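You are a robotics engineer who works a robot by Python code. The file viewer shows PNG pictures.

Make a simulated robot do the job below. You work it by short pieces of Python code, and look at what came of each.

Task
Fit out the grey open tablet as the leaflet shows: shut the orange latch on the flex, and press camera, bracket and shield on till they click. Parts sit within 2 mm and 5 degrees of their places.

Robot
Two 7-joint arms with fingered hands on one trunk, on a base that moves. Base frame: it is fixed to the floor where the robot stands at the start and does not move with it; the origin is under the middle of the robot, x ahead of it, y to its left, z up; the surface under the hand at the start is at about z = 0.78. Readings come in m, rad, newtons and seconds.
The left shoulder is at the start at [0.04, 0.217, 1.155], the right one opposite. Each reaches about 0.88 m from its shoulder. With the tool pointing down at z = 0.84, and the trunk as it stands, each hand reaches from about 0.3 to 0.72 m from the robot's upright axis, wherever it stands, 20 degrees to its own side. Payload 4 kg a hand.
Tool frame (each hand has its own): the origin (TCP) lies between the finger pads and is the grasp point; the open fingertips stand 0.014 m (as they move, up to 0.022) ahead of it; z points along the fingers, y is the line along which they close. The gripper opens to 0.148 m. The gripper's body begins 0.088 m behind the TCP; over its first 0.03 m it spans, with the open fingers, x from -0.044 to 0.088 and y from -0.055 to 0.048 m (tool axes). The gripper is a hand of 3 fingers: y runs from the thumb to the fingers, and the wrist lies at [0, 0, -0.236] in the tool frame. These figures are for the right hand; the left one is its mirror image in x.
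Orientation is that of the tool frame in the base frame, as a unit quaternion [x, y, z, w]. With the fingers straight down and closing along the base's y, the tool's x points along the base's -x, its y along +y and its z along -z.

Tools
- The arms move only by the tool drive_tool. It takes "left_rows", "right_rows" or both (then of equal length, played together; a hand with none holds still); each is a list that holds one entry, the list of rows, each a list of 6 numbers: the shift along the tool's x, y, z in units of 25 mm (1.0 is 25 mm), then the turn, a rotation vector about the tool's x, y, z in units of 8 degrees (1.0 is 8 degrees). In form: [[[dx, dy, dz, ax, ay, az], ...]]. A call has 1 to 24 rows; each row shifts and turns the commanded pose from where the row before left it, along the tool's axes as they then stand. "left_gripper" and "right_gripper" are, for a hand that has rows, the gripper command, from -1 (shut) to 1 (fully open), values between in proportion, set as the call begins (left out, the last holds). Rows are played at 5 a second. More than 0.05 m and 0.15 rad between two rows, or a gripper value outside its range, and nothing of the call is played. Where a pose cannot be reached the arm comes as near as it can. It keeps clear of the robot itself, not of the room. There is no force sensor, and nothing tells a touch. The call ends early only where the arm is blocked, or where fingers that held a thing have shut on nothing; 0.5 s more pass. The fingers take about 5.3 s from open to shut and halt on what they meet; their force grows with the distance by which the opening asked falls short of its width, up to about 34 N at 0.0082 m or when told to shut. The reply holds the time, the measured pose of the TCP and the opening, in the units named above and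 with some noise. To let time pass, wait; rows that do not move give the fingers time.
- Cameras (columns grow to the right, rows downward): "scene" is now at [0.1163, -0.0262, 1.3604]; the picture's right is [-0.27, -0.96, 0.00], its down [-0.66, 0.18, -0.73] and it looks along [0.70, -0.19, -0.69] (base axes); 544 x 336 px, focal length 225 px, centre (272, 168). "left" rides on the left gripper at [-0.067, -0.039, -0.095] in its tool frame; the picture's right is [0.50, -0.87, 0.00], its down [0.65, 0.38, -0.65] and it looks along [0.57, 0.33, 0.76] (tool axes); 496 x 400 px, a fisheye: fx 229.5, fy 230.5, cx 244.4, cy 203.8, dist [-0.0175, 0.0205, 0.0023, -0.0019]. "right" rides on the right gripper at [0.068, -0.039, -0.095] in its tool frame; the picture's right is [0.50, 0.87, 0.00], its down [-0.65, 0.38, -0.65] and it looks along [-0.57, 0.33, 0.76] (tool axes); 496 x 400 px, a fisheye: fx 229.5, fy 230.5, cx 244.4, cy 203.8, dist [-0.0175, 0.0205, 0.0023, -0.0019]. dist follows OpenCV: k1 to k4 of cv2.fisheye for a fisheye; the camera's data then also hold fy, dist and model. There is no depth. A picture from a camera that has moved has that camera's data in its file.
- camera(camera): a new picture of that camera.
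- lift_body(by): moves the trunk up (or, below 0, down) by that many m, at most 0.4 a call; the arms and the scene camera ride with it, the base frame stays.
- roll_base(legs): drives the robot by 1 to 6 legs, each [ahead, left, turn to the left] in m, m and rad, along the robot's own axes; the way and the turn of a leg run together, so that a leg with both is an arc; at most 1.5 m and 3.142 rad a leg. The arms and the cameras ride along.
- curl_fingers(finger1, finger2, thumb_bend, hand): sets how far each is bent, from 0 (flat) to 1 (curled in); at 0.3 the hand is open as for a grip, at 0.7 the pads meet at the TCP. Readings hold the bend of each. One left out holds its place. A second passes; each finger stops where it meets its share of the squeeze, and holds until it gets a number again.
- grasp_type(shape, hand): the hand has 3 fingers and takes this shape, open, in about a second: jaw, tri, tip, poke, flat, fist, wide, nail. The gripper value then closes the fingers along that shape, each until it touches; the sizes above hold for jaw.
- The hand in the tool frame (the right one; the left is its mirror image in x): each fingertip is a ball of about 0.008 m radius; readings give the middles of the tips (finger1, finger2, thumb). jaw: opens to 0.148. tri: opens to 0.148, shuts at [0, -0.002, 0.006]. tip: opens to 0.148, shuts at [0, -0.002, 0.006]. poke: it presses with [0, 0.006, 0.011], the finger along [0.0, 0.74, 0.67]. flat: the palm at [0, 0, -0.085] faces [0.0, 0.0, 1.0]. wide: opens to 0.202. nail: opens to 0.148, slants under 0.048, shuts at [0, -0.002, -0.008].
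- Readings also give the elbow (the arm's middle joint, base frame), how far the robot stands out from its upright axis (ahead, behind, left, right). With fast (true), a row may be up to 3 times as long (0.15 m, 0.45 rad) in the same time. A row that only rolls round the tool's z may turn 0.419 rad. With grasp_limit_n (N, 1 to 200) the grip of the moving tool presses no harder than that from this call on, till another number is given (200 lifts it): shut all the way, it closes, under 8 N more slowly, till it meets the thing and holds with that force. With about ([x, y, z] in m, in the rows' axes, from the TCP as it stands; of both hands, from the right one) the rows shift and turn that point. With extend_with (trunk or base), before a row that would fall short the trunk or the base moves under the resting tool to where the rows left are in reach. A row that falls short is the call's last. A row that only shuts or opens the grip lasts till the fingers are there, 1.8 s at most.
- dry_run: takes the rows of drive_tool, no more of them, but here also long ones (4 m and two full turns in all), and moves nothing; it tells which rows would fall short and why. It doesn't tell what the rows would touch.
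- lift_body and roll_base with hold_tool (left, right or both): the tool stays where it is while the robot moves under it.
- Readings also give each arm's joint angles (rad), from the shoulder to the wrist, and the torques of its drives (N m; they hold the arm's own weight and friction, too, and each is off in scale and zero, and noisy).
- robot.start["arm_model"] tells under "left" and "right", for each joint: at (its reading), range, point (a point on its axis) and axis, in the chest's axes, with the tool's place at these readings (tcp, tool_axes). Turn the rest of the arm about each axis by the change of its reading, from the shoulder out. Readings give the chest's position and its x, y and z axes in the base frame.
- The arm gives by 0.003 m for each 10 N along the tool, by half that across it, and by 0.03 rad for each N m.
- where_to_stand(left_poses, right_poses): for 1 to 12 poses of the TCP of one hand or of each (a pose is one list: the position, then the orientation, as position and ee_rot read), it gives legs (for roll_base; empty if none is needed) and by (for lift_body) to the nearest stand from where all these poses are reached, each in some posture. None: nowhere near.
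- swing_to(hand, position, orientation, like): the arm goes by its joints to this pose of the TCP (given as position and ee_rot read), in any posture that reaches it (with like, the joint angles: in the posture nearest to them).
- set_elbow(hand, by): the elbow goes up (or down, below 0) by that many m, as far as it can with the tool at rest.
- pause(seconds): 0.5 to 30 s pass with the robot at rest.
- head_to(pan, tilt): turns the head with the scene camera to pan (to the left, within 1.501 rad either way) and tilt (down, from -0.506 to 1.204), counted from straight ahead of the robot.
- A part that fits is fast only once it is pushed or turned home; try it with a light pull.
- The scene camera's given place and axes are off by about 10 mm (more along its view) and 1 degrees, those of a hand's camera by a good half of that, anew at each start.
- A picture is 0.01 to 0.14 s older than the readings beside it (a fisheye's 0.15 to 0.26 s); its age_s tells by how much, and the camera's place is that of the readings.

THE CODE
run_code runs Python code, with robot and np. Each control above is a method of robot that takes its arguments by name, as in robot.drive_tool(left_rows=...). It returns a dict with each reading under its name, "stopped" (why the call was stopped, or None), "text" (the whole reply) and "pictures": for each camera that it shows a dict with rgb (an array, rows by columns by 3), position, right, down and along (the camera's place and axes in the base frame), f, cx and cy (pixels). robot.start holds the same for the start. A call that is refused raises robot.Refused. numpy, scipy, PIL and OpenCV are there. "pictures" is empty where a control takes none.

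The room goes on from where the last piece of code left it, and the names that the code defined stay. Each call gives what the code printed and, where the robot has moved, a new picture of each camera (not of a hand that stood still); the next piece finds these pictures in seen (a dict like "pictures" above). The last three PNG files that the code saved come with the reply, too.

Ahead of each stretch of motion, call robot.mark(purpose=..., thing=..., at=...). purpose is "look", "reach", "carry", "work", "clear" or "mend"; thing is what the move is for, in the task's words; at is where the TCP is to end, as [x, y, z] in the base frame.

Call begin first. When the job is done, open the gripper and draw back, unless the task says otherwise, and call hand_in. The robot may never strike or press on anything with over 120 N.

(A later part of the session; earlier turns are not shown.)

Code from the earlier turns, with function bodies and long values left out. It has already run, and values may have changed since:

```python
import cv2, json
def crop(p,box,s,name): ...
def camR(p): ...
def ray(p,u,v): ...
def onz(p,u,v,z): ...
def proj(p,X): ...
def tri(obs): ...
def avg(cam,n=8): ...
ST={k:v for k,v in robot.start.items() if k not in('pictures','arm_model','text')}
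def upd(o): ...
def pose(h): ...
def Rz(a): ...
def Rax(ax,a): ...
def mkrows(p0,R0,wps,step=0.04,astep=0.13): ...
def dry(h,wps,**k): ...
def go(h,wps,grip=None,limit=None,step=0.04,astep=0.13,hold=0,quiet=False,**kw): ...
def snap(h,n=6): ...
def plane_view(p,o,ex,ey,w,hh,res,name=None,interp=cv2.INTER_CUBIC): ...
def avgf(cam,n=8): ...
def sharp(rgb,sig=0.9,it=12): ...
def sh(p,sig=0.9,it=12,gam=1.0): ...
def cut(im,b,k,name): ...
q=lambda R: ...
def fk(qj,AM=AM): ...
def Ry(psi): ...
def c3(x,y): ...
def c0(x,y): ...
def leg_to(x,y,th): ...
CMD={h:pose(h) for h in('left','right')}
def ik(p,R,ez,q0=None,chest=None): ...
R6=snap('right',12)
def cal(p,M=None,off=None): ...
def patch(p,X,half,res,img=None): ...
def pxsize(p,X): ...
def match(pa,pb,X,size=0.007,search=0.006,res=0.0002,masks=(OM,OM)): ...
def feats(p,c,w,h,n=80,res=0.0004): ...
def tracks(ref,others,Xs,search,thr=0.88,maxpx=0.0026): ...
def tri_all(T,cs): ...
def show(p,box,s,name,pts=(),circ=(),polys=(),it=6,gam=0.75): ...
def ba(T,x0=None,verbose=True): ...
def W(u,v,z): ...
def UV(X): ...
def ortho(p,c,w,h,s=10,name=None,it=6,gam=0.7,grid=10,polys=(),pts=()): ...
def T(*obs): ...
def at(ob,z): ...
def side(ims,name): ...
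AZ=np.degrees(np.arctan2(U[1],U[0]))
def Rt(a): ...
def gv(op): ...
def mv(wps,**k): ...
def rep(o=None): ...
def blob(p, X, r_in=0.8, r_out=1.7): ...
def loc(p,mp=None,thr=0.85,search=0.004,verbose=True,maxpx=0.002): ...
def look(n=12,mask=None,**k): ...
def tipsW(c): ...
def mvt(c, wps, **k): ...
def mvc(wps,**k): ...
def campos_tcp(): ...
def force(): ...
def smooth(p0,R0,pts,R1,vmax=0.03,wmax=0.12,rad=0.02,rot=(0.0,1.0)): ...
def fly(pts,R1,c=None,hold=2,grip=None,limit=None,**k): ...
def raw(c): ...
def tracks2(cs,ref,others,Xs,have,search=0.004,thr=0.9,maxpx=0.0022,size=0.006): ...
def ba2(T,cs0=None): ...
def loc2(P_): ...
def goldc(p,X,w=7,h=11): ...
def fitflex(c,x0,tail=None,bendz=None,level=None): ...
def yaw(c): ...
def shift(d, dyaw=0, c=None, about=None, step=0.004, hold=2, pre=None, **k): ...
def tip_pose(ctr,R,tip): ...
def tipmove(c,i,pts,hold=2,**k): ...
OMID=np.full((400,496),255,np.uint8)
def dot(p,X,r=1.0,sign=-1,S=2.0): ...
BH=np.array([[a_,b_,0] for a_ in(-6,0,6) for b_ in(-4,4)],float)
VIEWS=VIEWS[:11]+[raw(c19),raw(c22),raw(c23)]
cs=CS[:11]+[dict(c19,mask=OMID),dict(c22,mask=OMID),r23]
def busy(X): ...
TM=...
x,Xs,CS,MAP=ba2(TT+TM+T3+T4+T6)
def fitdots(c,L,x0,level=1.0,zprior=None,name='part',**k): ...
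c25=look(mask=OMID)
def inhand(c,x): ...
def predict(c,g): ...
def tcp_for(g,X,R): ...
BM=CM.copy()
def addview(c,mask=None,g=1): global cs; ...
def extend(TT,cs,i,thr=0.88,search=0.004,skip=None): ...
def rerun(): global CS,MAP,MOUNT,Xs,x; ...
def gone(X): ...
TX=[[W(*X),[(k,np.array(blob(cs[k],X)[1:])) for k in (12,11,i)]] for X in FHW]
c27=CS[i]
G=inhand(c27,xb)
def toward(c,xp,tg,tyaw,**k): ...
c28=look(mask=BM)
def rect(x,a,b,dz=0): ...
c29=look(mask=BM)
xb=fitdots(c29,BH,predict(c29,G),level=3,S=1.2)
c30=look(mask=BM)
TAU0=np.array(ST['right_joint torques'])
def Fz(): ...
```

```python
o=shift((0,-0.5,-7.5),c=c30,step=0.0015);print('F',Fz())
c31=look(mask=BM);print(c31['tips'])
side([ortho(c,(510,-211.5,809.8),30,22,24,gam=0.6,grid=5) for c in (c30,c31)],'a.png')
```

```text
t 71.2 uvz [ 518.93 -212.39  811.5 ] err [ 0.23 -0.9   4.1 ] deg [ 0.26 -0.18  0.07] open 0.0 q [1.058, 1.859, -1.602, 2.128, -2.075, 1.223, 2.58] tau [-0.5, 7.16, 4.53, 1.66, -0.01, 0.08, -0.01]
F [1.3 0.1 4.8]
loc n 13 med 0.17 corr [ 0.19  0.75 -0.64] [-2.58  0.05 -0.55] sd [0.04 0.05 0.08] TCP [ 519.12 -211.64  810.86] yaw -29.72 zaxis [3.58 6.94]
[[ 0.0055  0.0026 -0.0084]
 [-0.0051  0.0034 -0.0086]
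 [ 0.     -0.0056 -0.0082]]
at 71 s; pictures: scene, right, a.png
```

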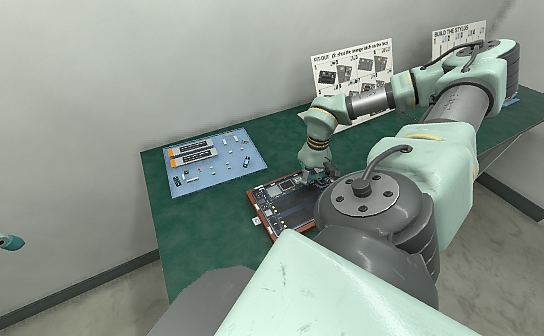

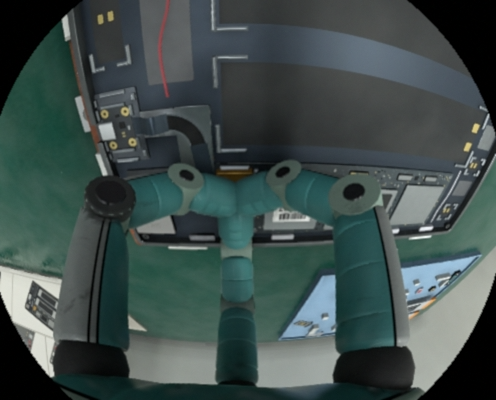

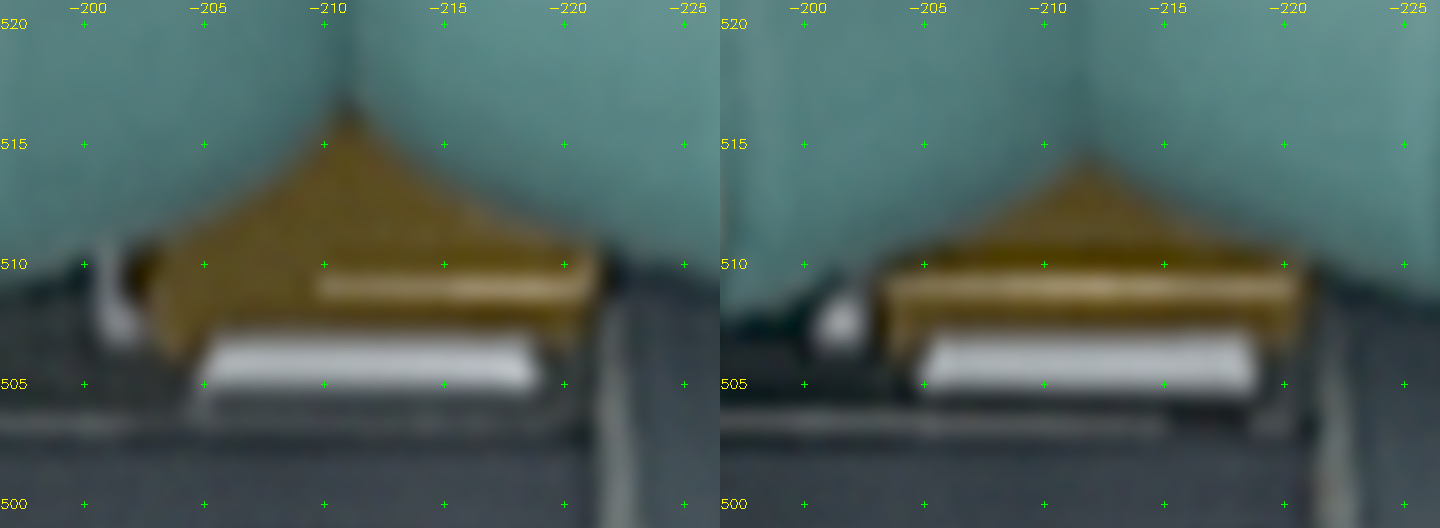

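```python
o=shift((0,0,-5),step=0.0015);print('F',Fz())
c32=look(mask=BM);print(c32['tips'])
side([ortho(c,(510,-211.5,809.8),30,22,24,gam=0.6,grid=5) for c in (c31,c32)],'a.png')
```

```text
t 72.4 uvz [ 519.03 -212.37  811.1 ] err [ 0.32 -0.88  8.7 ] deg [ 0.22 -0.4  -0.08] open 0.0 q [1.058, 1.857, -1.606, 2.122, -2.072, 1.216, 2.58] tau [-1.55, 5.08, 2.71, 0.65, -0.13, -0.03, -0.12]
F [-1.8  0.1 16.6]
loc n 15 med 0.28 corr [-0.01  0.88 -0.6 ] [-1.47 -0.12  0.46] sd [0.04 0.05 0.08] TCP [ 519.02 -211.48  810.5 ] yaw -29.81 zaxis [7.7  7.39]
[[ 0.0057  0.0032 -0.0096]
 [-0.0051  0.0034 -0.0086]
 [ 0.     -0.0056 -0.0082]]
at 72 s; pictures: scene, a.png
```

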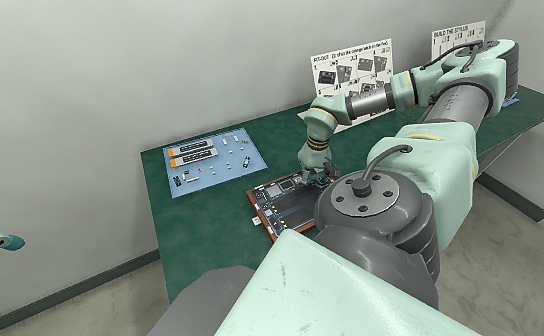

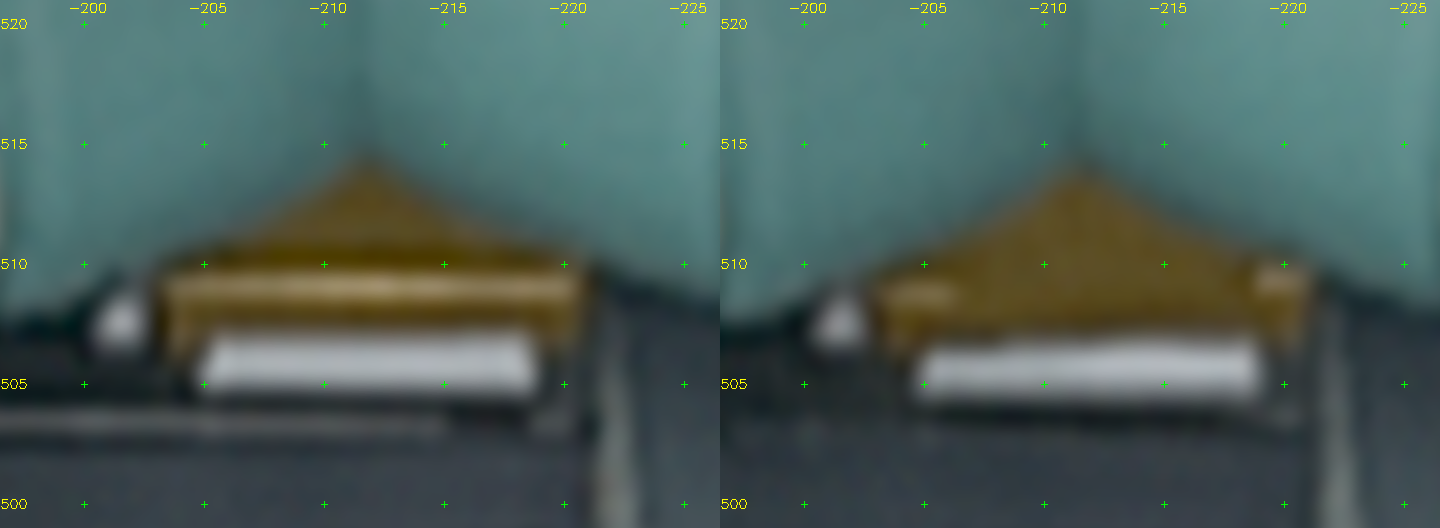

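```python
o=shift((0,0,-2.5),step=0.0013);print('F',Fz())
o=mvc([(W(518.7,-211.5,816.5),Rt(-30),0.005)])
o=mvc([(W(521.3,-211.3,816.5),Rt(-30),0.001)],grip=gv(0.026),hold=2)
c33=look(mask=OMID);print(c33['tips'])
xb=fitdots(c33,BH,[519,-211.7,812.3,0,0,0],level=3,S=1.2)
ortho(c33,(519,-211.5,812),36,40,20,'a.png',gam=0.6,grid=5);
```

```text
t 73.3 uvz [ 518.97 -210.95  811.  ] err [ 0.26  0.53 11.1 ] deg [ 0.05 -0.03 -0.19] open 0.0 q [1.056, 1.854, -1.604, 2.115, -2.068, 1.22, 2.576] tau [-2.91, 3.5, 1.24, 0.58, 0.0, -0.16, -0.08]
F [-2.3 -0.5 24.5]
t 74.7 uvz [ 518.43 -211.87  819.5 ] err [-0.27 -0.37  3.  ] deg [ 0.11 -0.02 -0.2 ] open 0.0 q [1.054, 1.869, -1.574, 2.138, -2.073, 1.257, 2.578] tau [0.99, 8.07, 6.32, 1.62, 0.01, 0.17, -0.04]
t 76.5 uvz [ 520.76 -212.35  818.2 ] err [-0.54 -1.05  1.7 ] deg [ 0.11 -0.02 -0.2 ] open 0.0269 q [1.054, 1.862, -1.571, 2.133, -2.072, 1.26, 2.578] tau [0.99, 7.5, 6.36, 1.59, 0.01, 0.12, -0.04]
loc n 16 med 0.25 corr [-0.06  1.23 -0.28] [-1.03  0.36 -2.39] sd [0.05 0.05 0.07] TCP [ 520.7  -211.12  817.92] yaw -30.34 zaxis [-0.02  0.94]
[[ 0.0179  0.01   -0.0079]
 [-0.0176  0.0098 -0.0083]
 [ 0.     -0.0205 -0.0081]]
part [ 518.81 -211.82  813.08   -0.      0.29    0.82] sd [0.29 0.03 0.4  0.49 0.46 0.2 ] rms 0.67
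at 77 s; pictures: scene, right, a.png
```

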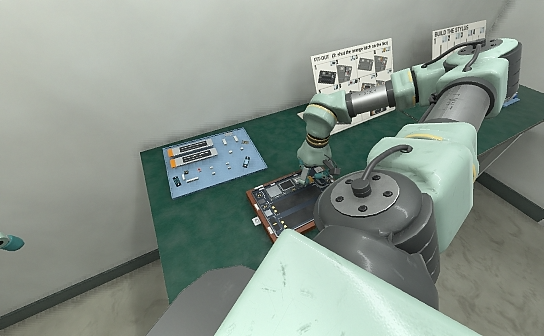

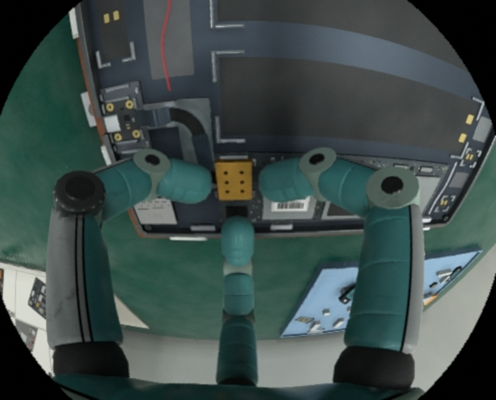

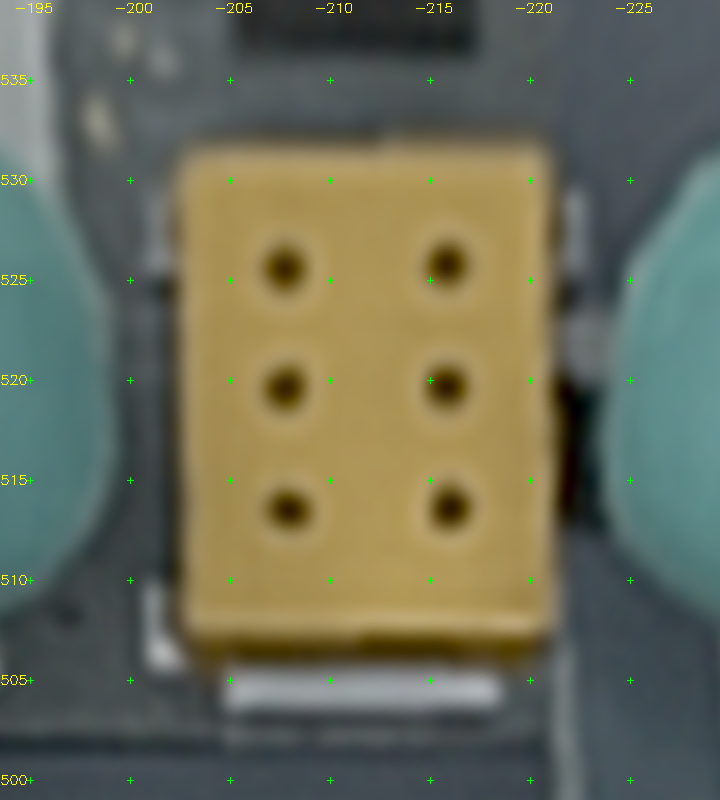

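```python
o=shift((0.9,-0.2,-8.0),c=c33,step=0.003,hold=0)
o=mvc([],grip=-1,limit=4,hold=2)
c34=look(mask=BM);print(c34['tips'],np.linalg.norm(c34['tips'][:,:2],axis=1))
x1=fitdots(c34,BH,[519,-211.7,812.7,0,0,0.5],level=3,S=1.2)
o=shift((0,0,3.5),c=c34,step=0.0012)
c35=look(mask=BM);print(c35['tips'],np.linalg.norm(c35['tips'][:,:2],axis=1),Fz())
x2=fitdots(c35,BH,[519,-211.7,813.5,0,0,0.5],level=3,S=1.5)
side([ortho(c,(519,-211.5,812),30,40,20,gam=0.6,grid=5) for c in (c34,c35)],'a.png')
```

```text
t 77.5 uvz [ 522.29 -210.74  810.7 ] err [0.69 0.58 0.78] deg [ 0.06 -0.02  0.14] open 0.0268 q [1.049, 1.848, -1.59, 2.119, -2.077, 1.236, 2.59] tau [0.66, 7.85, 6.0, 1.0, -0.06, 0.01, -0.01]
t 82.9 uvz [ 522.48 -210.7   811.1 ] err [0.89 0.62 1.18] deg [ 0.06 -0.02  0.14] open 0.0137 q [1.049, 1.848, -1.588, 2.119, -2.077, 1.236, 2.588] tau [0.64, 7.6, 5.92, 1.52, 0.12, 0.09, -0.05]
loc n 12 med 0.15 corr [-0.3  -0.79 -0.62] [-1.54  0.95 -1.75] sd [0.04 0.05 0.08] TCP [ 522.18 -211.49  810.48] yaw -30.30 zaxis [-0.61  0.43]
[[ 0.0118  0.0068 -0.0081]
 [-0.012   0.0073 -0.0077]
 [ 0.0007 -0.0175 -0.0078]] [0.0136 0.014  0.0175]
part [ 519.52 -211.82  812.18    0.02   -0.42    0.65] sd [0.27 0.02 0.36 0.45 0.43 0.19] rms 0.52
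t 85.2 uvz [ 522.45 -212.13  812.6 ] err [ 0.26 -0.65 -1.38] deg [ 0.11  0.06 -0.01] open 0.0128 q [1.049, 1.854, -1.581, 2.122, -2.073, 1.243, 2.583] tau [1.73, 8.05, 6.96, 1.21, 0.09, 0.12, -0.04]
loc n 15 med 0.26 corr [-0.32  0.58 -1.66] [5.37 0.33 0.74] sd [0.04 0.05 0.08] TCP [ 522.13 -211.55  810.94] yaw -30.26 zaxis [-1.97  7.68]
[[ 0.0118  0.0068 -0.0081]
 [-0.012   0.0073 -0.0077]
 [ 0.0007 -0.0175 -0.0078]] [0.0136 0.014  0.0175] [-1.4  0.2 -2.1]
part [ 519.39 -211.75  812.44    0.33   -0.57    1.11] sd [0.27 0.02 0.36 0.46 0.43 0.19] rms 1.05
at 85 s; pictures: scene, right, a.png
```

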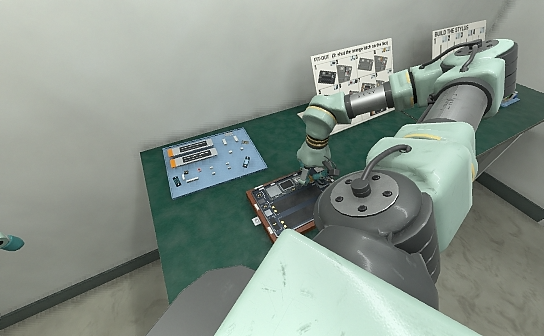

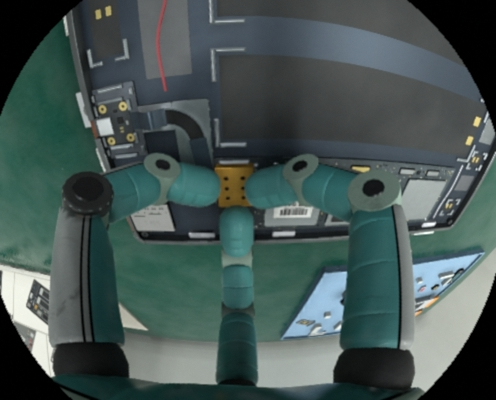

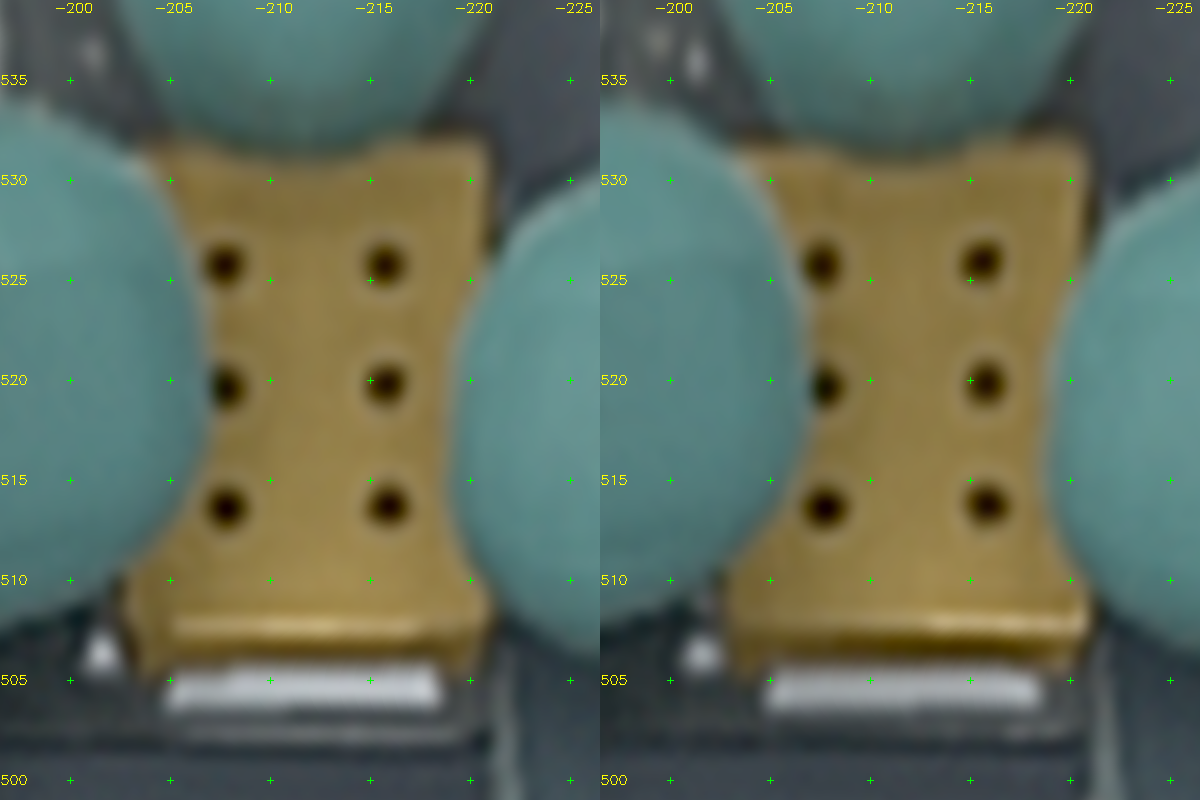

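```python
o=shift((0,0,1.5),step=0.0008)
c36=look(mask=BM);print(c36['tips'],np.linalg.norm(c36['tips'][:,:2],axis=1),Fz())
x2=fitdots(c36,BH,[519,-211.7,813.5,0,0,0.5],level=3,S=1.5)
side([ortho(c,(519,-211.5,812),30,40,20,gam=0.6,grid=5) for c in (c34,c36)],'a.png')
```

```text
t 86.1 uvz [ 522.41 -212.45  814.9 ] err [ 0.22 -0.96 -0.58] deg [ 0.11  0.06 -0.01] open 0.0128 q [1.049, 1.855, -1.578, 2.122, -2.072, 1.248, 2.578] tau [1.58, 7.52, 7.3, 1.35, -0.01, 0.13, -0.09]
loc n 10 med 0.57 corr [-0.38  0.97 -1.97] [ 0.05 -0.56 -0.47] sd [0.08 0.07 0.29] TCP [ 522.03 -211.47  812.93] yaw -30.33 zaxis [-1.07  2.36]
[[ 0.0115  0.0067 -0.0073]
 [-0.012   0.0073 -0.0077]
 [ 0.0007 -0.0175 -0.0078]] [0.0133 0.014  0.0175] [-1.8 -0.7 -1.4]
part [ 519.41 -211.53  814.23   -1.24   -0.01    0.47] sd [0.27 0.02 0.36 0.45 0.43 0.19] rms 1.32
at 86 s; pictures: scene, a.png
```

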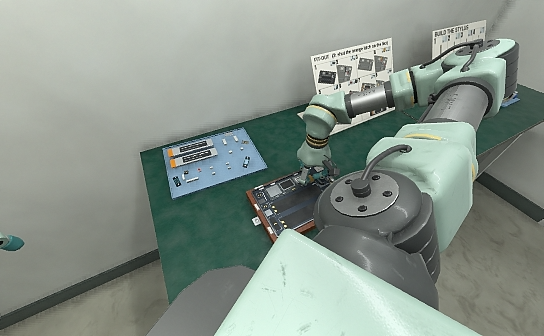

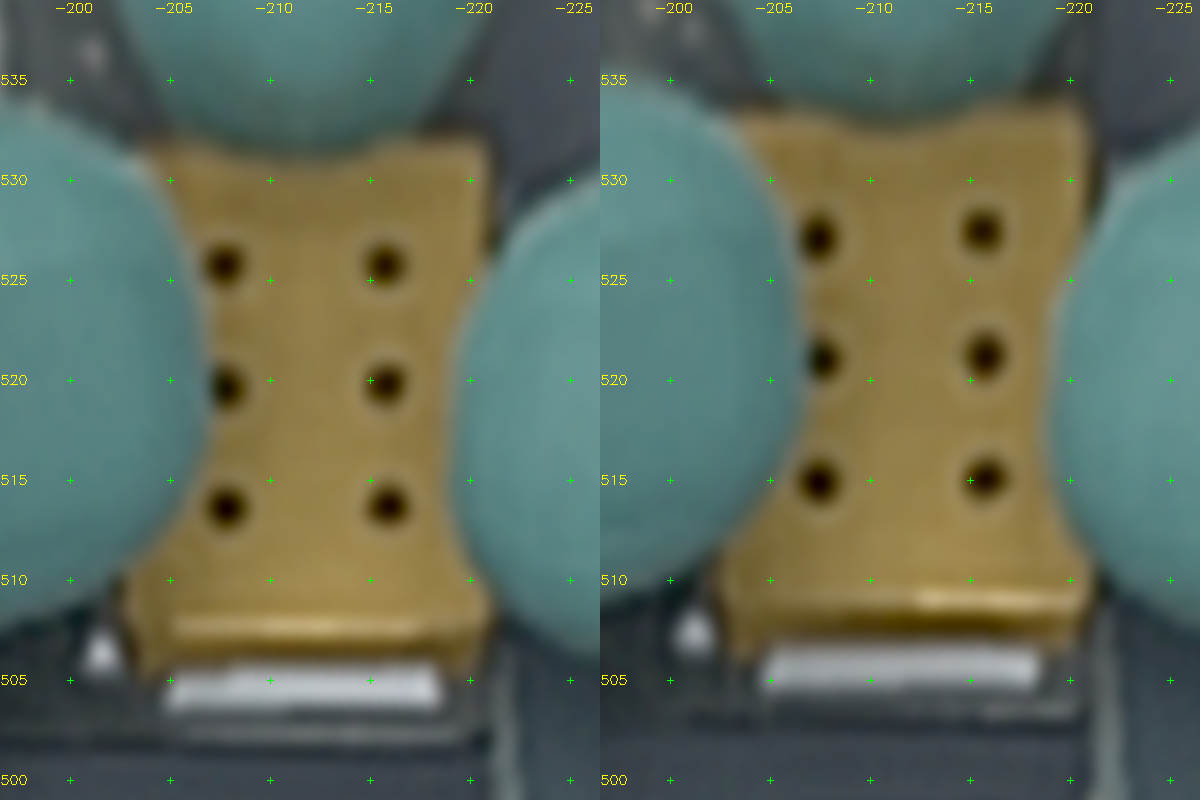

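```python
o=shift((0,0,-4.2),step=0.0012,hold=1)
robot.mark(purpose='clear',thing='bracket',at=W(522,-211.5,826).tolist())
o=mvc([],grip=gv(0.028),limit=200,hold=1)
o=mvc([(W(522,-211.5,828),Rt(-30),0.006)],hold=2)
c37=look(mask=OMID)
x2=fitdots(c37,BH,[519,-211.7,812.5,0,0,0.5],level=3,S=1.5)
for X,uv in c37['ob']: print(UV(X),np.round(proj(c37,X)-uv,2))
ortho(c37,(490,-225,810),130,110,10,'a.png',gam=0.6);
```

```text
t 87.2 uvz [ 522.55 -211.6   811.8 ] err [ 0.37 -0.12  0.52] deg [ 0.11  0.06 -0.01] open 0.0128 q [1.047, 1.852, -1.587, 2.119, -2.073, 1.236, 2.585] tau [0.69, 8.17, 6.29, 1.02, -0.03, 0.13, 0.0]
t 88.5 uvz [ 520.69 -211.44  811.6 ] err [-1.49  0.04  0.32] deg [ 0.11  0.06 -0.01] open 0.0284 q [1.047, 1.852, -1.587, 2.121, -2.075, 1.236, 2.588] tau [0.7, 7.21, 5.71, 1.58, 0.01, 0.05, 0.01]
t 89.6 uvz [ 522.31 -211.95  827.  ] err [ 0.31 -0.45 -1.  ] deg [ 0.11 -0.02  0.16] open 0.0281 q [1.049, 1.873, -1.536, 2.136, -2.058, 1.288, 2.546] tau [1.48, 8.26, 6.38, 1.53, 0.12, 0.19, -0.09]
loc n 14 med 0.32 corr [ 0.35  0.23 -1.19] [-0.29 -0.61 -0.71] sd [0.06 0.06 0.09] TCP [ 522.66 -211.73  825.81] yaw -29.88 zaxis [0.95 1.68]
part [ 518.65 -211.72  813.4    -0.22    0.56    0.59] sd [0.29 0.02 0.45 0.54 0.52 0.2 ] rms 0.53
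[ 432.19 -283.52  807.91] [ 0.86 -1.91]
[ 450.8  -255.73  809.24] [-0.15 -0.07]
[482.04 -59.12 807.62] [0.77 0.41]
[468.67 -59.52 807.8 ] [0.84 0.16]
[477.66 -50.64 808.  ] [-0.09 -0.56]
[469.93 -63.97 807.02] [-0.44 -0.05]
[483.72 -63.37 806.91] [-0.38 -0.07]
[ 556.61 -272.71  812.74] [0.22 0.04]
[ 567.76 -234.62  808.01] [-0.04 -1.54]
[ 456.81 -216.74  808.73] [ 0.14 -0.12]
[ 540.88 -215.55  808.89] [-0.24  0.1 ]
[ 441.01 -216.73  808.77] [-0.07  0.12]
[479.8  -48.43 807.79] [ 0.15 -0.03]
[ 556.81 -273.08  812.78] [0.1  0.03]
at 90 s; pictures: scene, right, a.png
```

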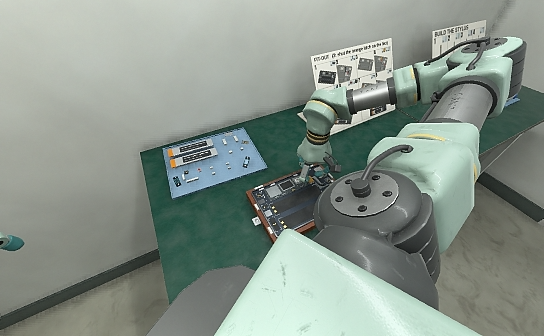

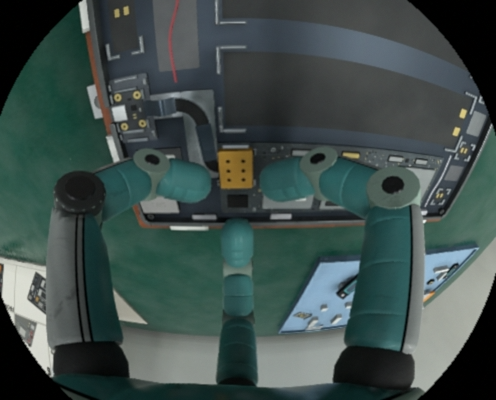

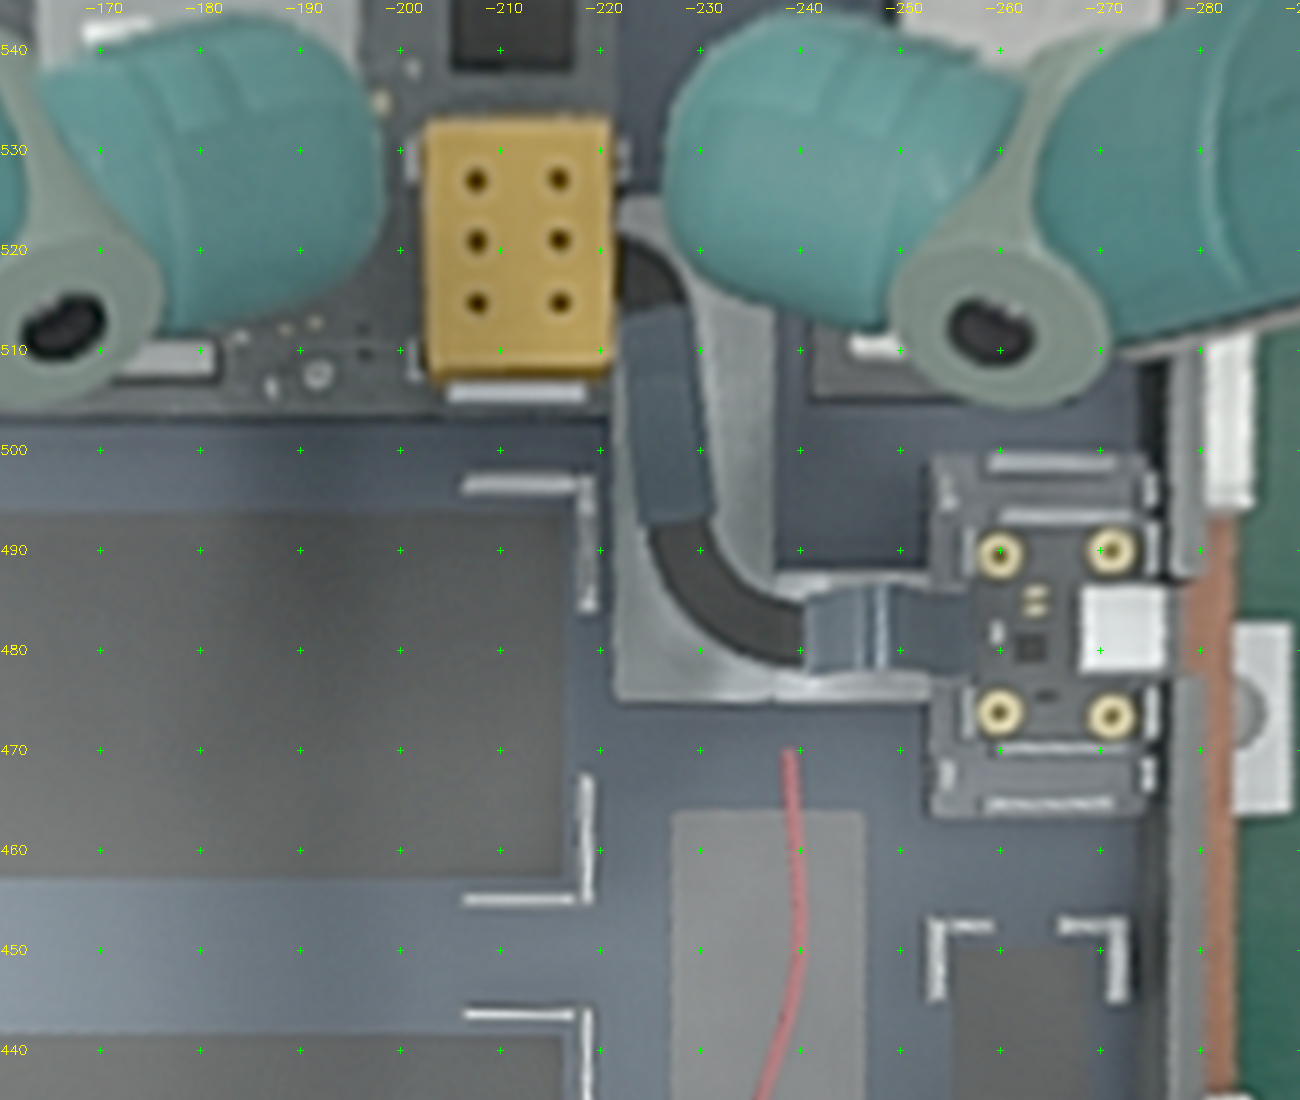

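```python
show(CS[3],(280,190,400,290),8,'a.png',gam=0.6);
for uv in [(303,230.5),(320,246.5),(334,259.5)]: print('wall foot',UV(onz(CS[3],*uv,0)))
for uv in [(154,294),(140,284),(128,276)]: print('table back',UV(onz(CS[3],*uv,0.779)))
for uv in [(200,308),(300,305)]: print('table back',UV(onz(c25,*uv,0.779)))
# knuckle positions in the tool frame (outer face of the joint discs)
c=cal(dict(R6,tcp=(np.zeros(3),np.eye(3))))
for uv in [(76,186),(50,190),(147,159),(82,358)]:
    d=ray(c,*uv);t=(0.011-c['position'][0])/d[0];print(c['position']+t*d)
print(UV([*ST['robot x, y, heading'][:2],0]))
side([ortho(c_,(878,-70,790),60,44,12,grid=10) for c_ in (CS[4],CS[13])],'b.png')
```

```text
wall foot [ 961.39 1140.03    0.  ]
wall foot [ 944.16 1374.16    0.  ]
wall foot [ 924.56 1612.97    0.  ]
table back [941.22 256.52 779.  ]
table back [932.13 222.   779.  ]
table back [928.07 196.23 779.  ]
table back [933.09 -89.02 779.  ]
table back [917.36  18.31 779.  ]
[ 0.011  -0.0592 -0.0462]
[ 0.011  -0.0655 -0.0518]
[ 0.011  -0.0436 -0.0198]
[ 0.011  -0.0387 -0.0887]
[ 68.62 146.32   0.  ]
at 90 s; pictures: a.png, b.png
```

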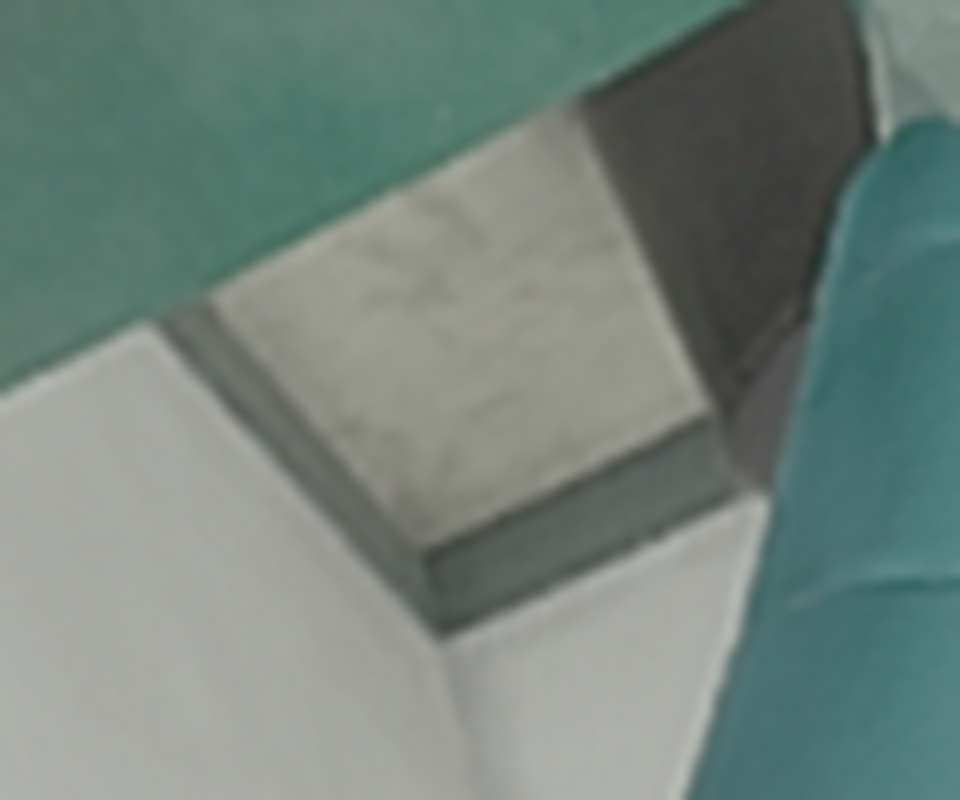

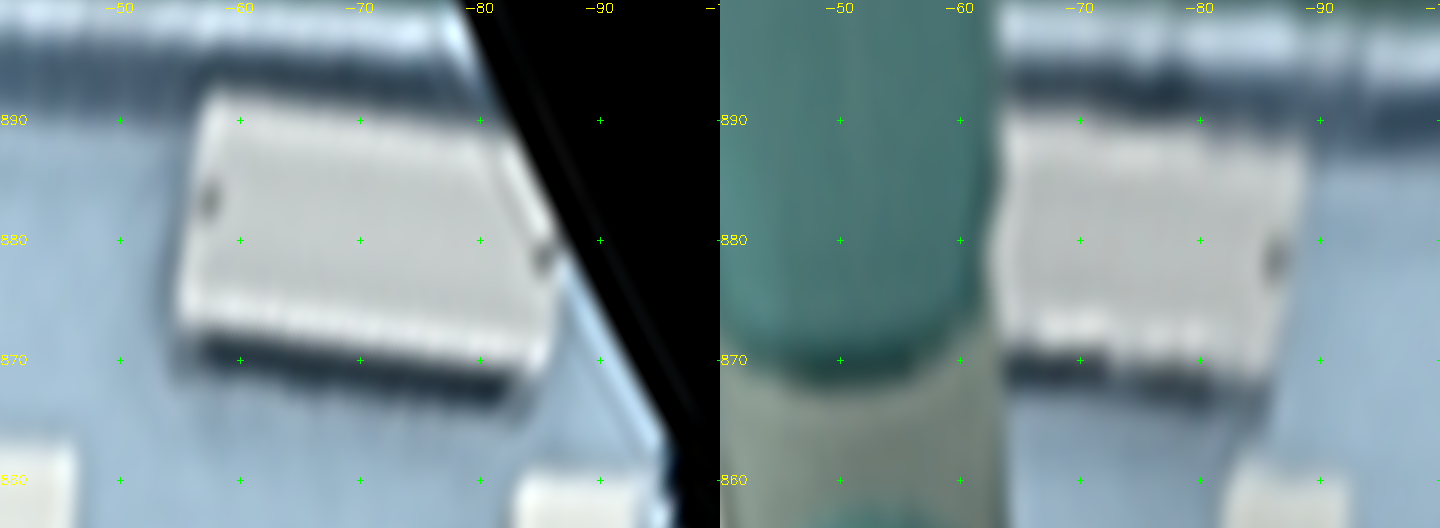

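```python
STAND_A=list(ST['robot x, y, heading'])
B=W(77,100,0);lg=leg_to(B[0],B[1],np.radians(AZ+55));print(lg)
robot.mark(purpose='reach',thing='shield',at=W(872,-70,788).tolist())
o=upd(robot.roll_base(legs=[lg]));print(o['stopped'],o['robot x, y, heading'],UV([*o['robot x, y, heading'][:2],0]),o['text'].split('\n')[-3:])
CMD={h:pose(h) for h in('left','right')};rep(o)
sp=np.array(ST['chest axes']).T@[0.0351,-0.2155,0]+ST['chest position'];print(UV(sp),np.linalg.norm(W(872,-70,788+236)-sp))
print(ik(W(872,-70,788),Rt(22),1.1))
dry('right',[(W(860,-68,815),Rt(22)),(W(872,-70,788),Rt(22))]);
```

```text
[-0.025226842429588964, -0.04018982746338102, 0.4409075875155974]
None [0.0955, 0.0811, 0.776] [78.85 97.36  0.  ] ['chest position: [0.0972, 0.0815, 1.1542]', 'chest axes: [[0.7143, 0.6998, -0.0028], [-0.6998, 0.7143, 0.0018], [0.0033, 0.0006, 1.0]]', 'head pan, tilt: [-1.0, 0.799]']
t 91.8 uvz [639.75 -29.79 829.1 ] err [0. 0. 0.] deg [0. 0. 0.] open 0.0281 q [1.049, 1.874, -1.536, 2.136, -2.058, 1.29, 2.545] tau [1.12, 7.76, 6.58, 0.75, 0.13, 0.15, -0.03]
[ 277.22    3.46 1153.71] 0.6131759237059212
(array([ 0.7197,  1.3971, -0.9712,  0.8696, -1.9705,  1.5495,  1.1153]), np.float64(5.59331504723648e-10), array([ 0.5722, -0.2523,  1.1   ]))
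7 every row is in reach
right fingertips at the last pose, as now bent (base frame): [[0.822, -0.223, 0.795], [0.859, -0.216, 0.795], [0.847, -0.252, 0.795]]
at 92 s; pictures: scene, right, left
```

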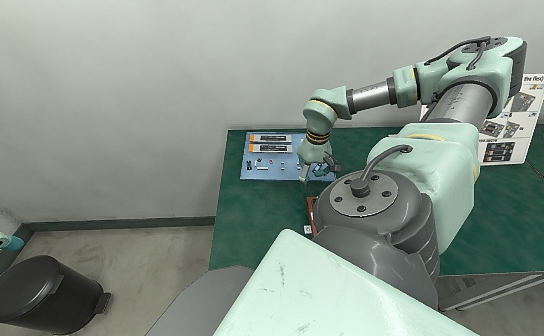

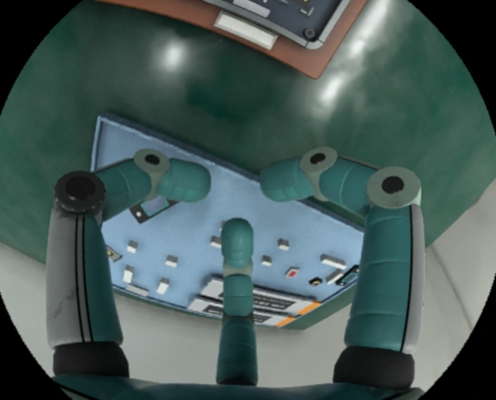

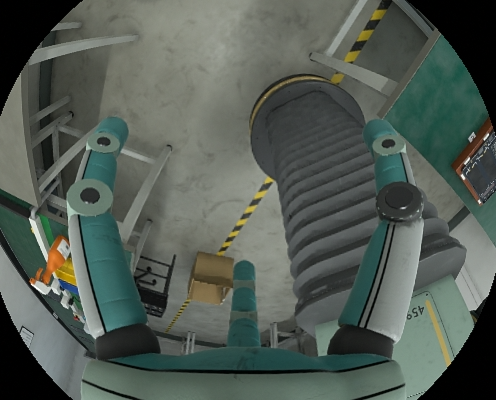

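```python
o=fly([(830,-66,825),(862,-70,808)],Rt(22),vmax=0.03,grip=gv(0.04))
c38=look(mask=OMID)
ortho(c38,(870,-70,790),90,80,13,'a.png',grid=10);
ortho(c38,(807,-112,786),50,50,16,'b.png',grid=5);
```

```text
t 94.7 uvz [859.6  -67.99 805.8 ] err [-2.4   2.01 -2.2 ] deg [0.01 0.36 0.14] open 0.0373 q [0.99, 1.485, -1.342, 0.99, -1.841, 1.491, 1.189] tau [6.53, 10.28, 6.12, -0.19, 0.04, 0.1, -0.1]
loc n 8 med 0.29 corr [ 1.22 -0.68 -0.42] [ 0.42 -0.41 -7.13] sd [0.11 0.15 0.29] TCP [860.82 -68.66 805.38] yaw 21.73 zaxis [-5.91  0.69]
at 95 s; pictures: scene, right, a.png, b.png
```

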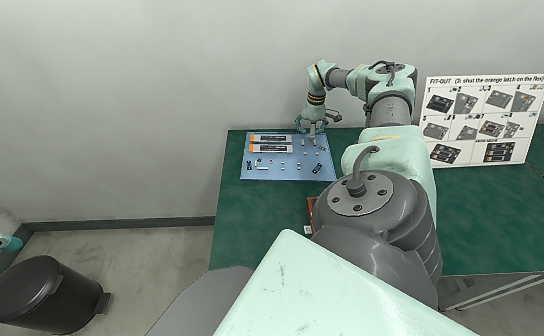

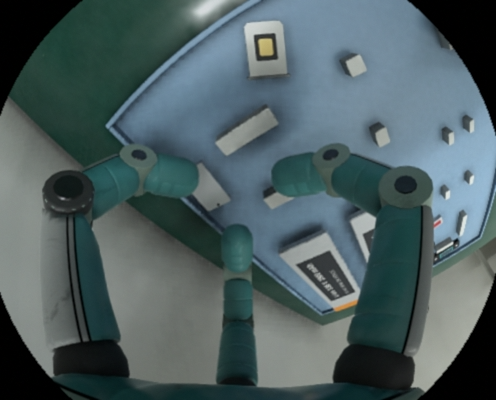

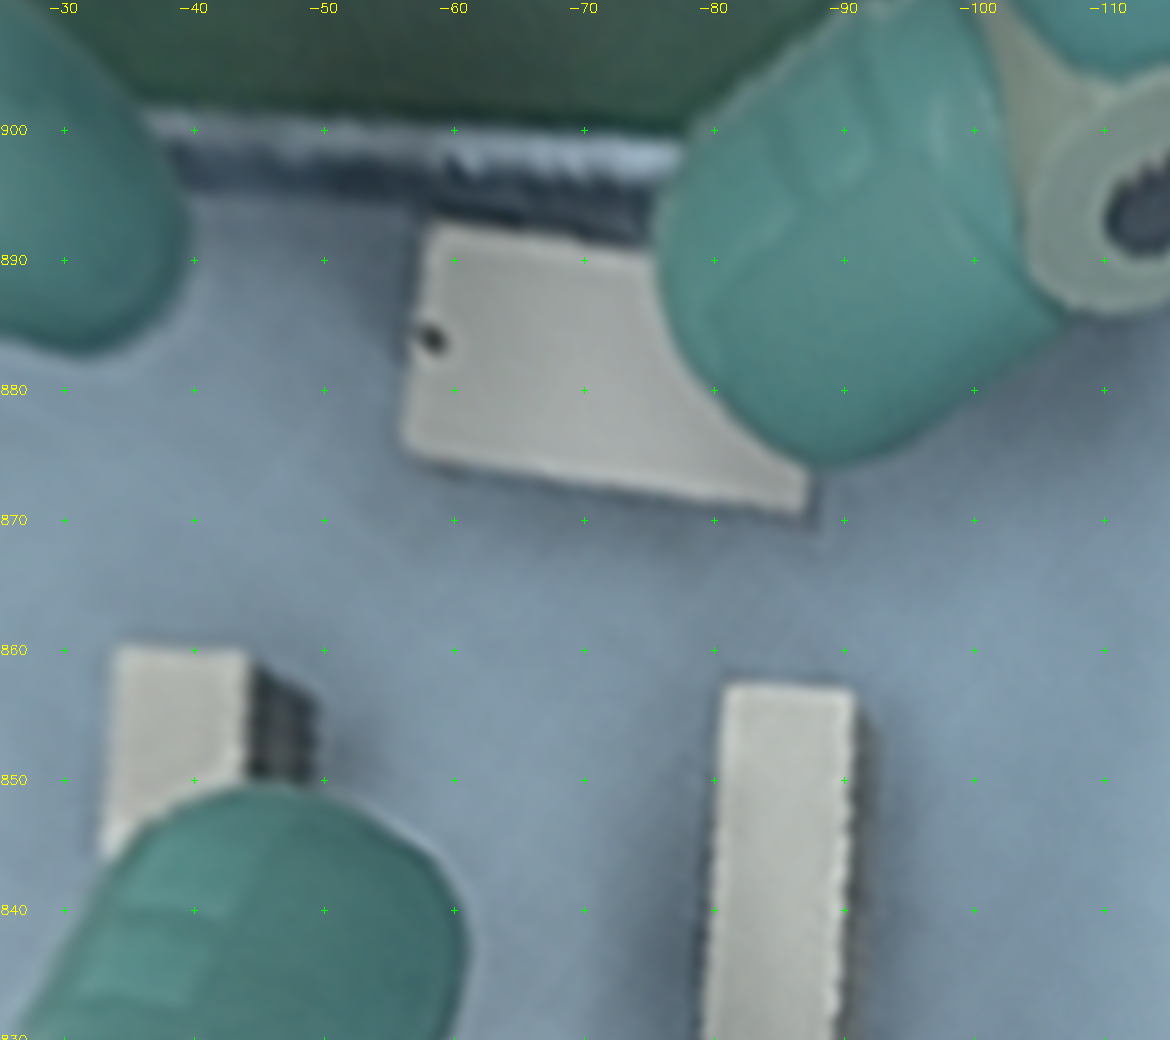

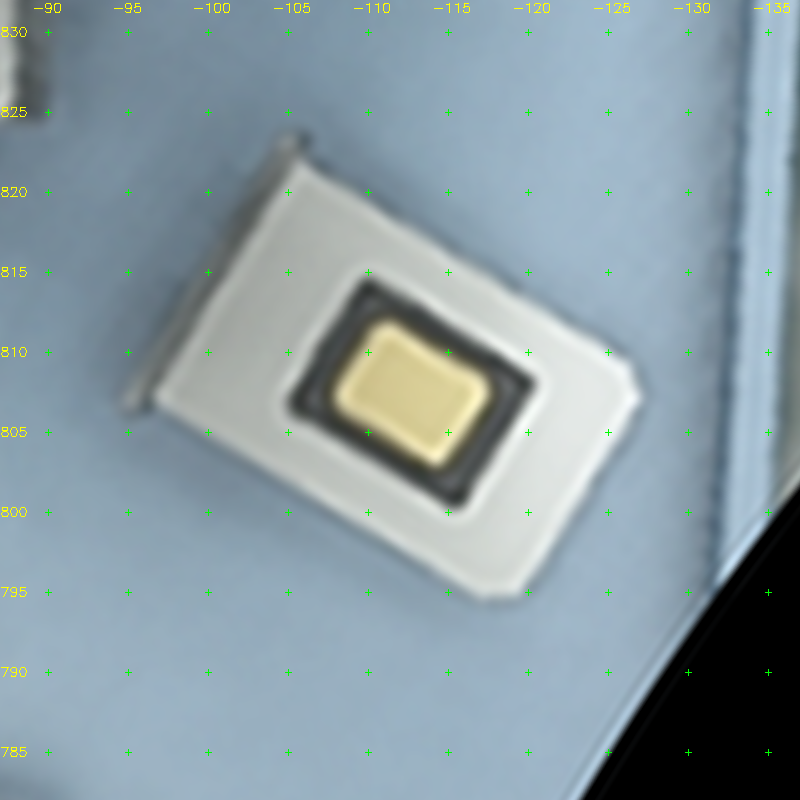

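```python
i38=addview(c38,g=2)
OM2=OMID.copy();cv2.fillPoly(OM2,[np.array([(38,165),(125,140),(160,140),(160,200),(40,230)],np.int32),np.array([(305,140),(350,140),(436,165),(436,260),(305,200)],np.int32)],0);VIEWS[i38]['mask']=OM2;cs[i38]['mask']=OM2
print(extend(TM,cs,i38,skip=gone))
def centroid(p,X,w,h,fn=lambda im:im.mean(-1),frac=0.5):
    im,px=ortho(p,X,w,h,16,it=0,gam=1,grid=0);g=fn(im.astype(np.float32))
    cy,cx=np.array(g.shape)//2;hi=np.median(g[cy-10:cy+10,cx-10:cx+10]);lo=np.median(np.r_[g[0],g[-1],g[:,0],g[:,-1]])
    m=((g-lo)/(hi-lo)>frac).astype(np.uint8);n,lab=cv2.connectedComponents(m);yy,xx=np.nonzero(lab==lab[cy,cx]);return px(xx.mean(),yy.mean())
gold=lambda im:im[...,0]+im[...,1]-2*im[...,2]
TX.append([W(807.4,-112.7,786.5),[(k,np.array(centroid(cs[k],(807.4,-112.7,786.5),14,14,gold)[1:])) for k in (i38,13)]])
TX.append([W(883.5,-58.2,790),[(k,np.array(dot(cs[k],(883.7,-58.1,790),r=0.7,S=1)[1:])) for k in (i38,4)]])
TM+=tracks2(cs,i38,[3,4,7,8,9,13],[X for X in feats(cs[i38],W(800,0,790),0.32,0.24,160) if not gone(X)],TM,search=0.005,thr=0.88)
rerun();print(UV(Xs[-2:]));c38=CS[i38];print(UV(c38['tcp'][0]),yaw(c38))
side([ortho(c_,(880,-70,790),50,44,14,grid=5) for c_ in (CS[4],c38)],'b.png')
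```

```text
4
[ -3.578    6.3343   3.6411 -11.1704   1.9151   4.293 ] 
sd [0.2702 0.2508 0.4468 0.9534 1.0415 1.5597] 
 [[ 0.34 -0.09 -0.07  1.03  0.47  0.81]
 [ 0.    0.    0.   -0.   -0.    0.  ]
 [ 0.66 -0.53  0.01 -0.25 -0.41 -1.65]
 [ 0.16  0.03  0.28  0.95  0.24 -1.19]
 [-0.53  0.62 -2.31  1.82  2.36  2.15]
 [ 0.74 -1.5   0.18  1.75 -1.23 14.36]
 [ 0.05 -0.23 -0.03 -1.17 -0.11  2.13]
 [ 0.24 -1.15 -1.32 -0.17  0.53  1.4 ]
 [-0.64  0.52 -0.09 -0.33 -1.63 -1.05]
 [ 0.08 -0.22 -1.18 -0.25  2.25  1.31]
 [-0.04  0.18  0.83  0.07  0.71 -1.53]
 [-0.38 -0.72 -0.11  0.76  0.4  -0.48]
 [ 0.28  0.36 -1.5  -0.13  1.33  0.98]
 [ 1.22  0.22  0.04  1.21 -0.73  0.88]
 [-0.69  0.31 -1.8   2.11  0.16 -0.43]
 [-0.01 -1.41  0.04 -4.76 -0.92  0.17]
 [-0.38  1.04  1.49  1.62 -0.9  -1.19]
 [-0.45  0.61  1.26 -0.86  0.79 -1.27]
 [ 0.24 -0.19  0.01 -0.43 -0.68 -0.56]] 
med 0.08865139989245617 n per view [66 27 61 21 50 37 35 34 31 31 28 52 38 42 24 13]
[[ 807.6  -113.35  786.83]
 [ 884.63  -57.76  789.1 ]]
[859.87 -68.13 805.81] 22.104981825523282
at 95 s; pictures: b.png
```

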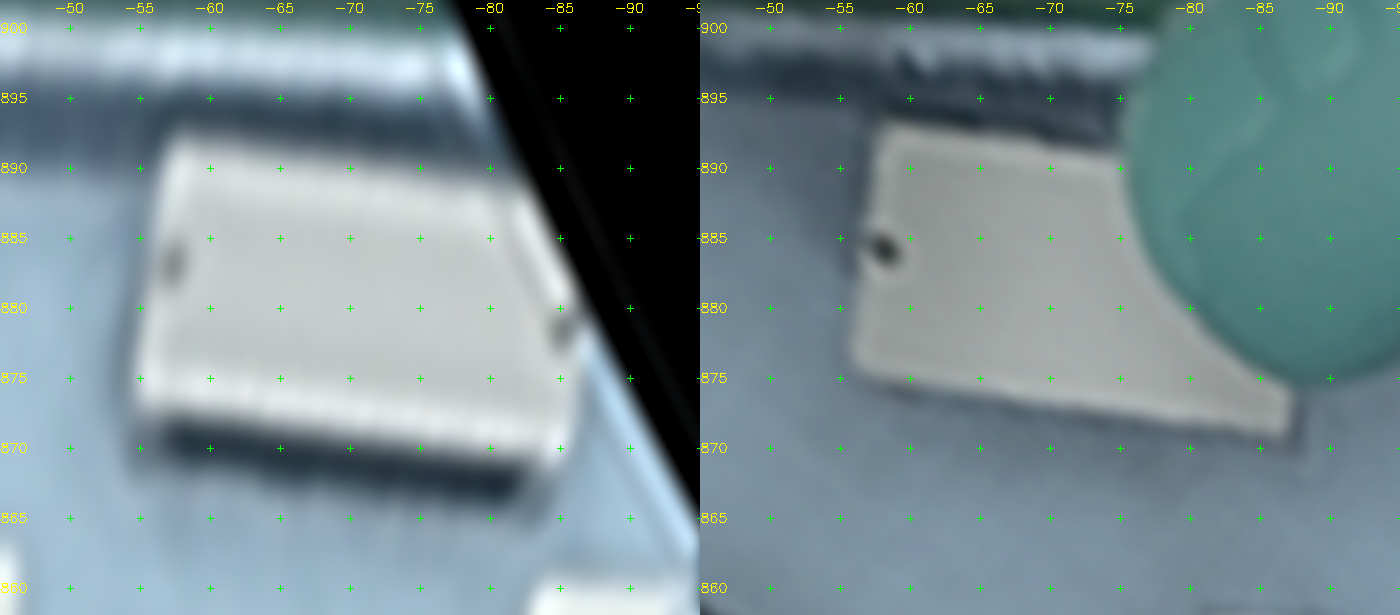

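```python
g=c38['rgb'].astype(float);gr=g[...,0]
for xcol in (60,160,200,280,300):
    col=gr[:,xcol];y0={60:140,160:205,200:228,280:295,300:310}[xcol];seg=np.diff(col[y0:y0+35]);yb=y0+np.argmax(seg)+.5;print(xcol,yb,UV(onz(c38,xcol,yb,0.780)))
o=fly([(877,-71.5,798),(877,-71.5,791)],Rt(22.2),c=c38,vmax=0.008,rad=0.005)
c39=look(mask=OM2);print([UV(t) for t in tipsW(c39)])
show(c39,(160,120,310,260),8,'a.png',circ=[(t,0.008) for t in tipsW(c39)],pts=[c39['tcp'][0]],polys=[[W(*X) for X in rect([882.5,-72.3,789.3,0,0,-7.8],18,31.5)]]);
```

```text
60 145.5 [ 942.92 -163.    780.  ]
160 227.5 [943.24 -63.32 780.  ]
200 254.5 [942.43 -19.45 780.  ]
280 303.5 [942.98 115.74 780.  ]
300 313.5 [941.52 169.53 780.  ]
t 96.5 uvz [878.03 -72.35 792.  ] err [ 1.03 -0.85  1.  ] deg [ 0.   -0.   -0.06] open 0.0373 q [0.983, 1.408, -1.337, 0.822, -1.826, 1.485, 1.091] tau [6.45, 10.76, 5.3, -0.11, 0.01, 0.08, -0.05]
loc n 6 med 0.17 corr [ 1.33 -0.1  -0.28] [-0.27  0.31  4.29] sd [0.07 0.08 0.23] TCP [879.36 -72.45 791.72] yaw 22.38 zaxis [-0.31 -0.27]
[array([852.01, -68.25, 799.92]), array([895.89, -50.07, 800.61]), array([890.29, -98.45, 799.52])]
at 97 s; pictures: scene, right, a.png
```

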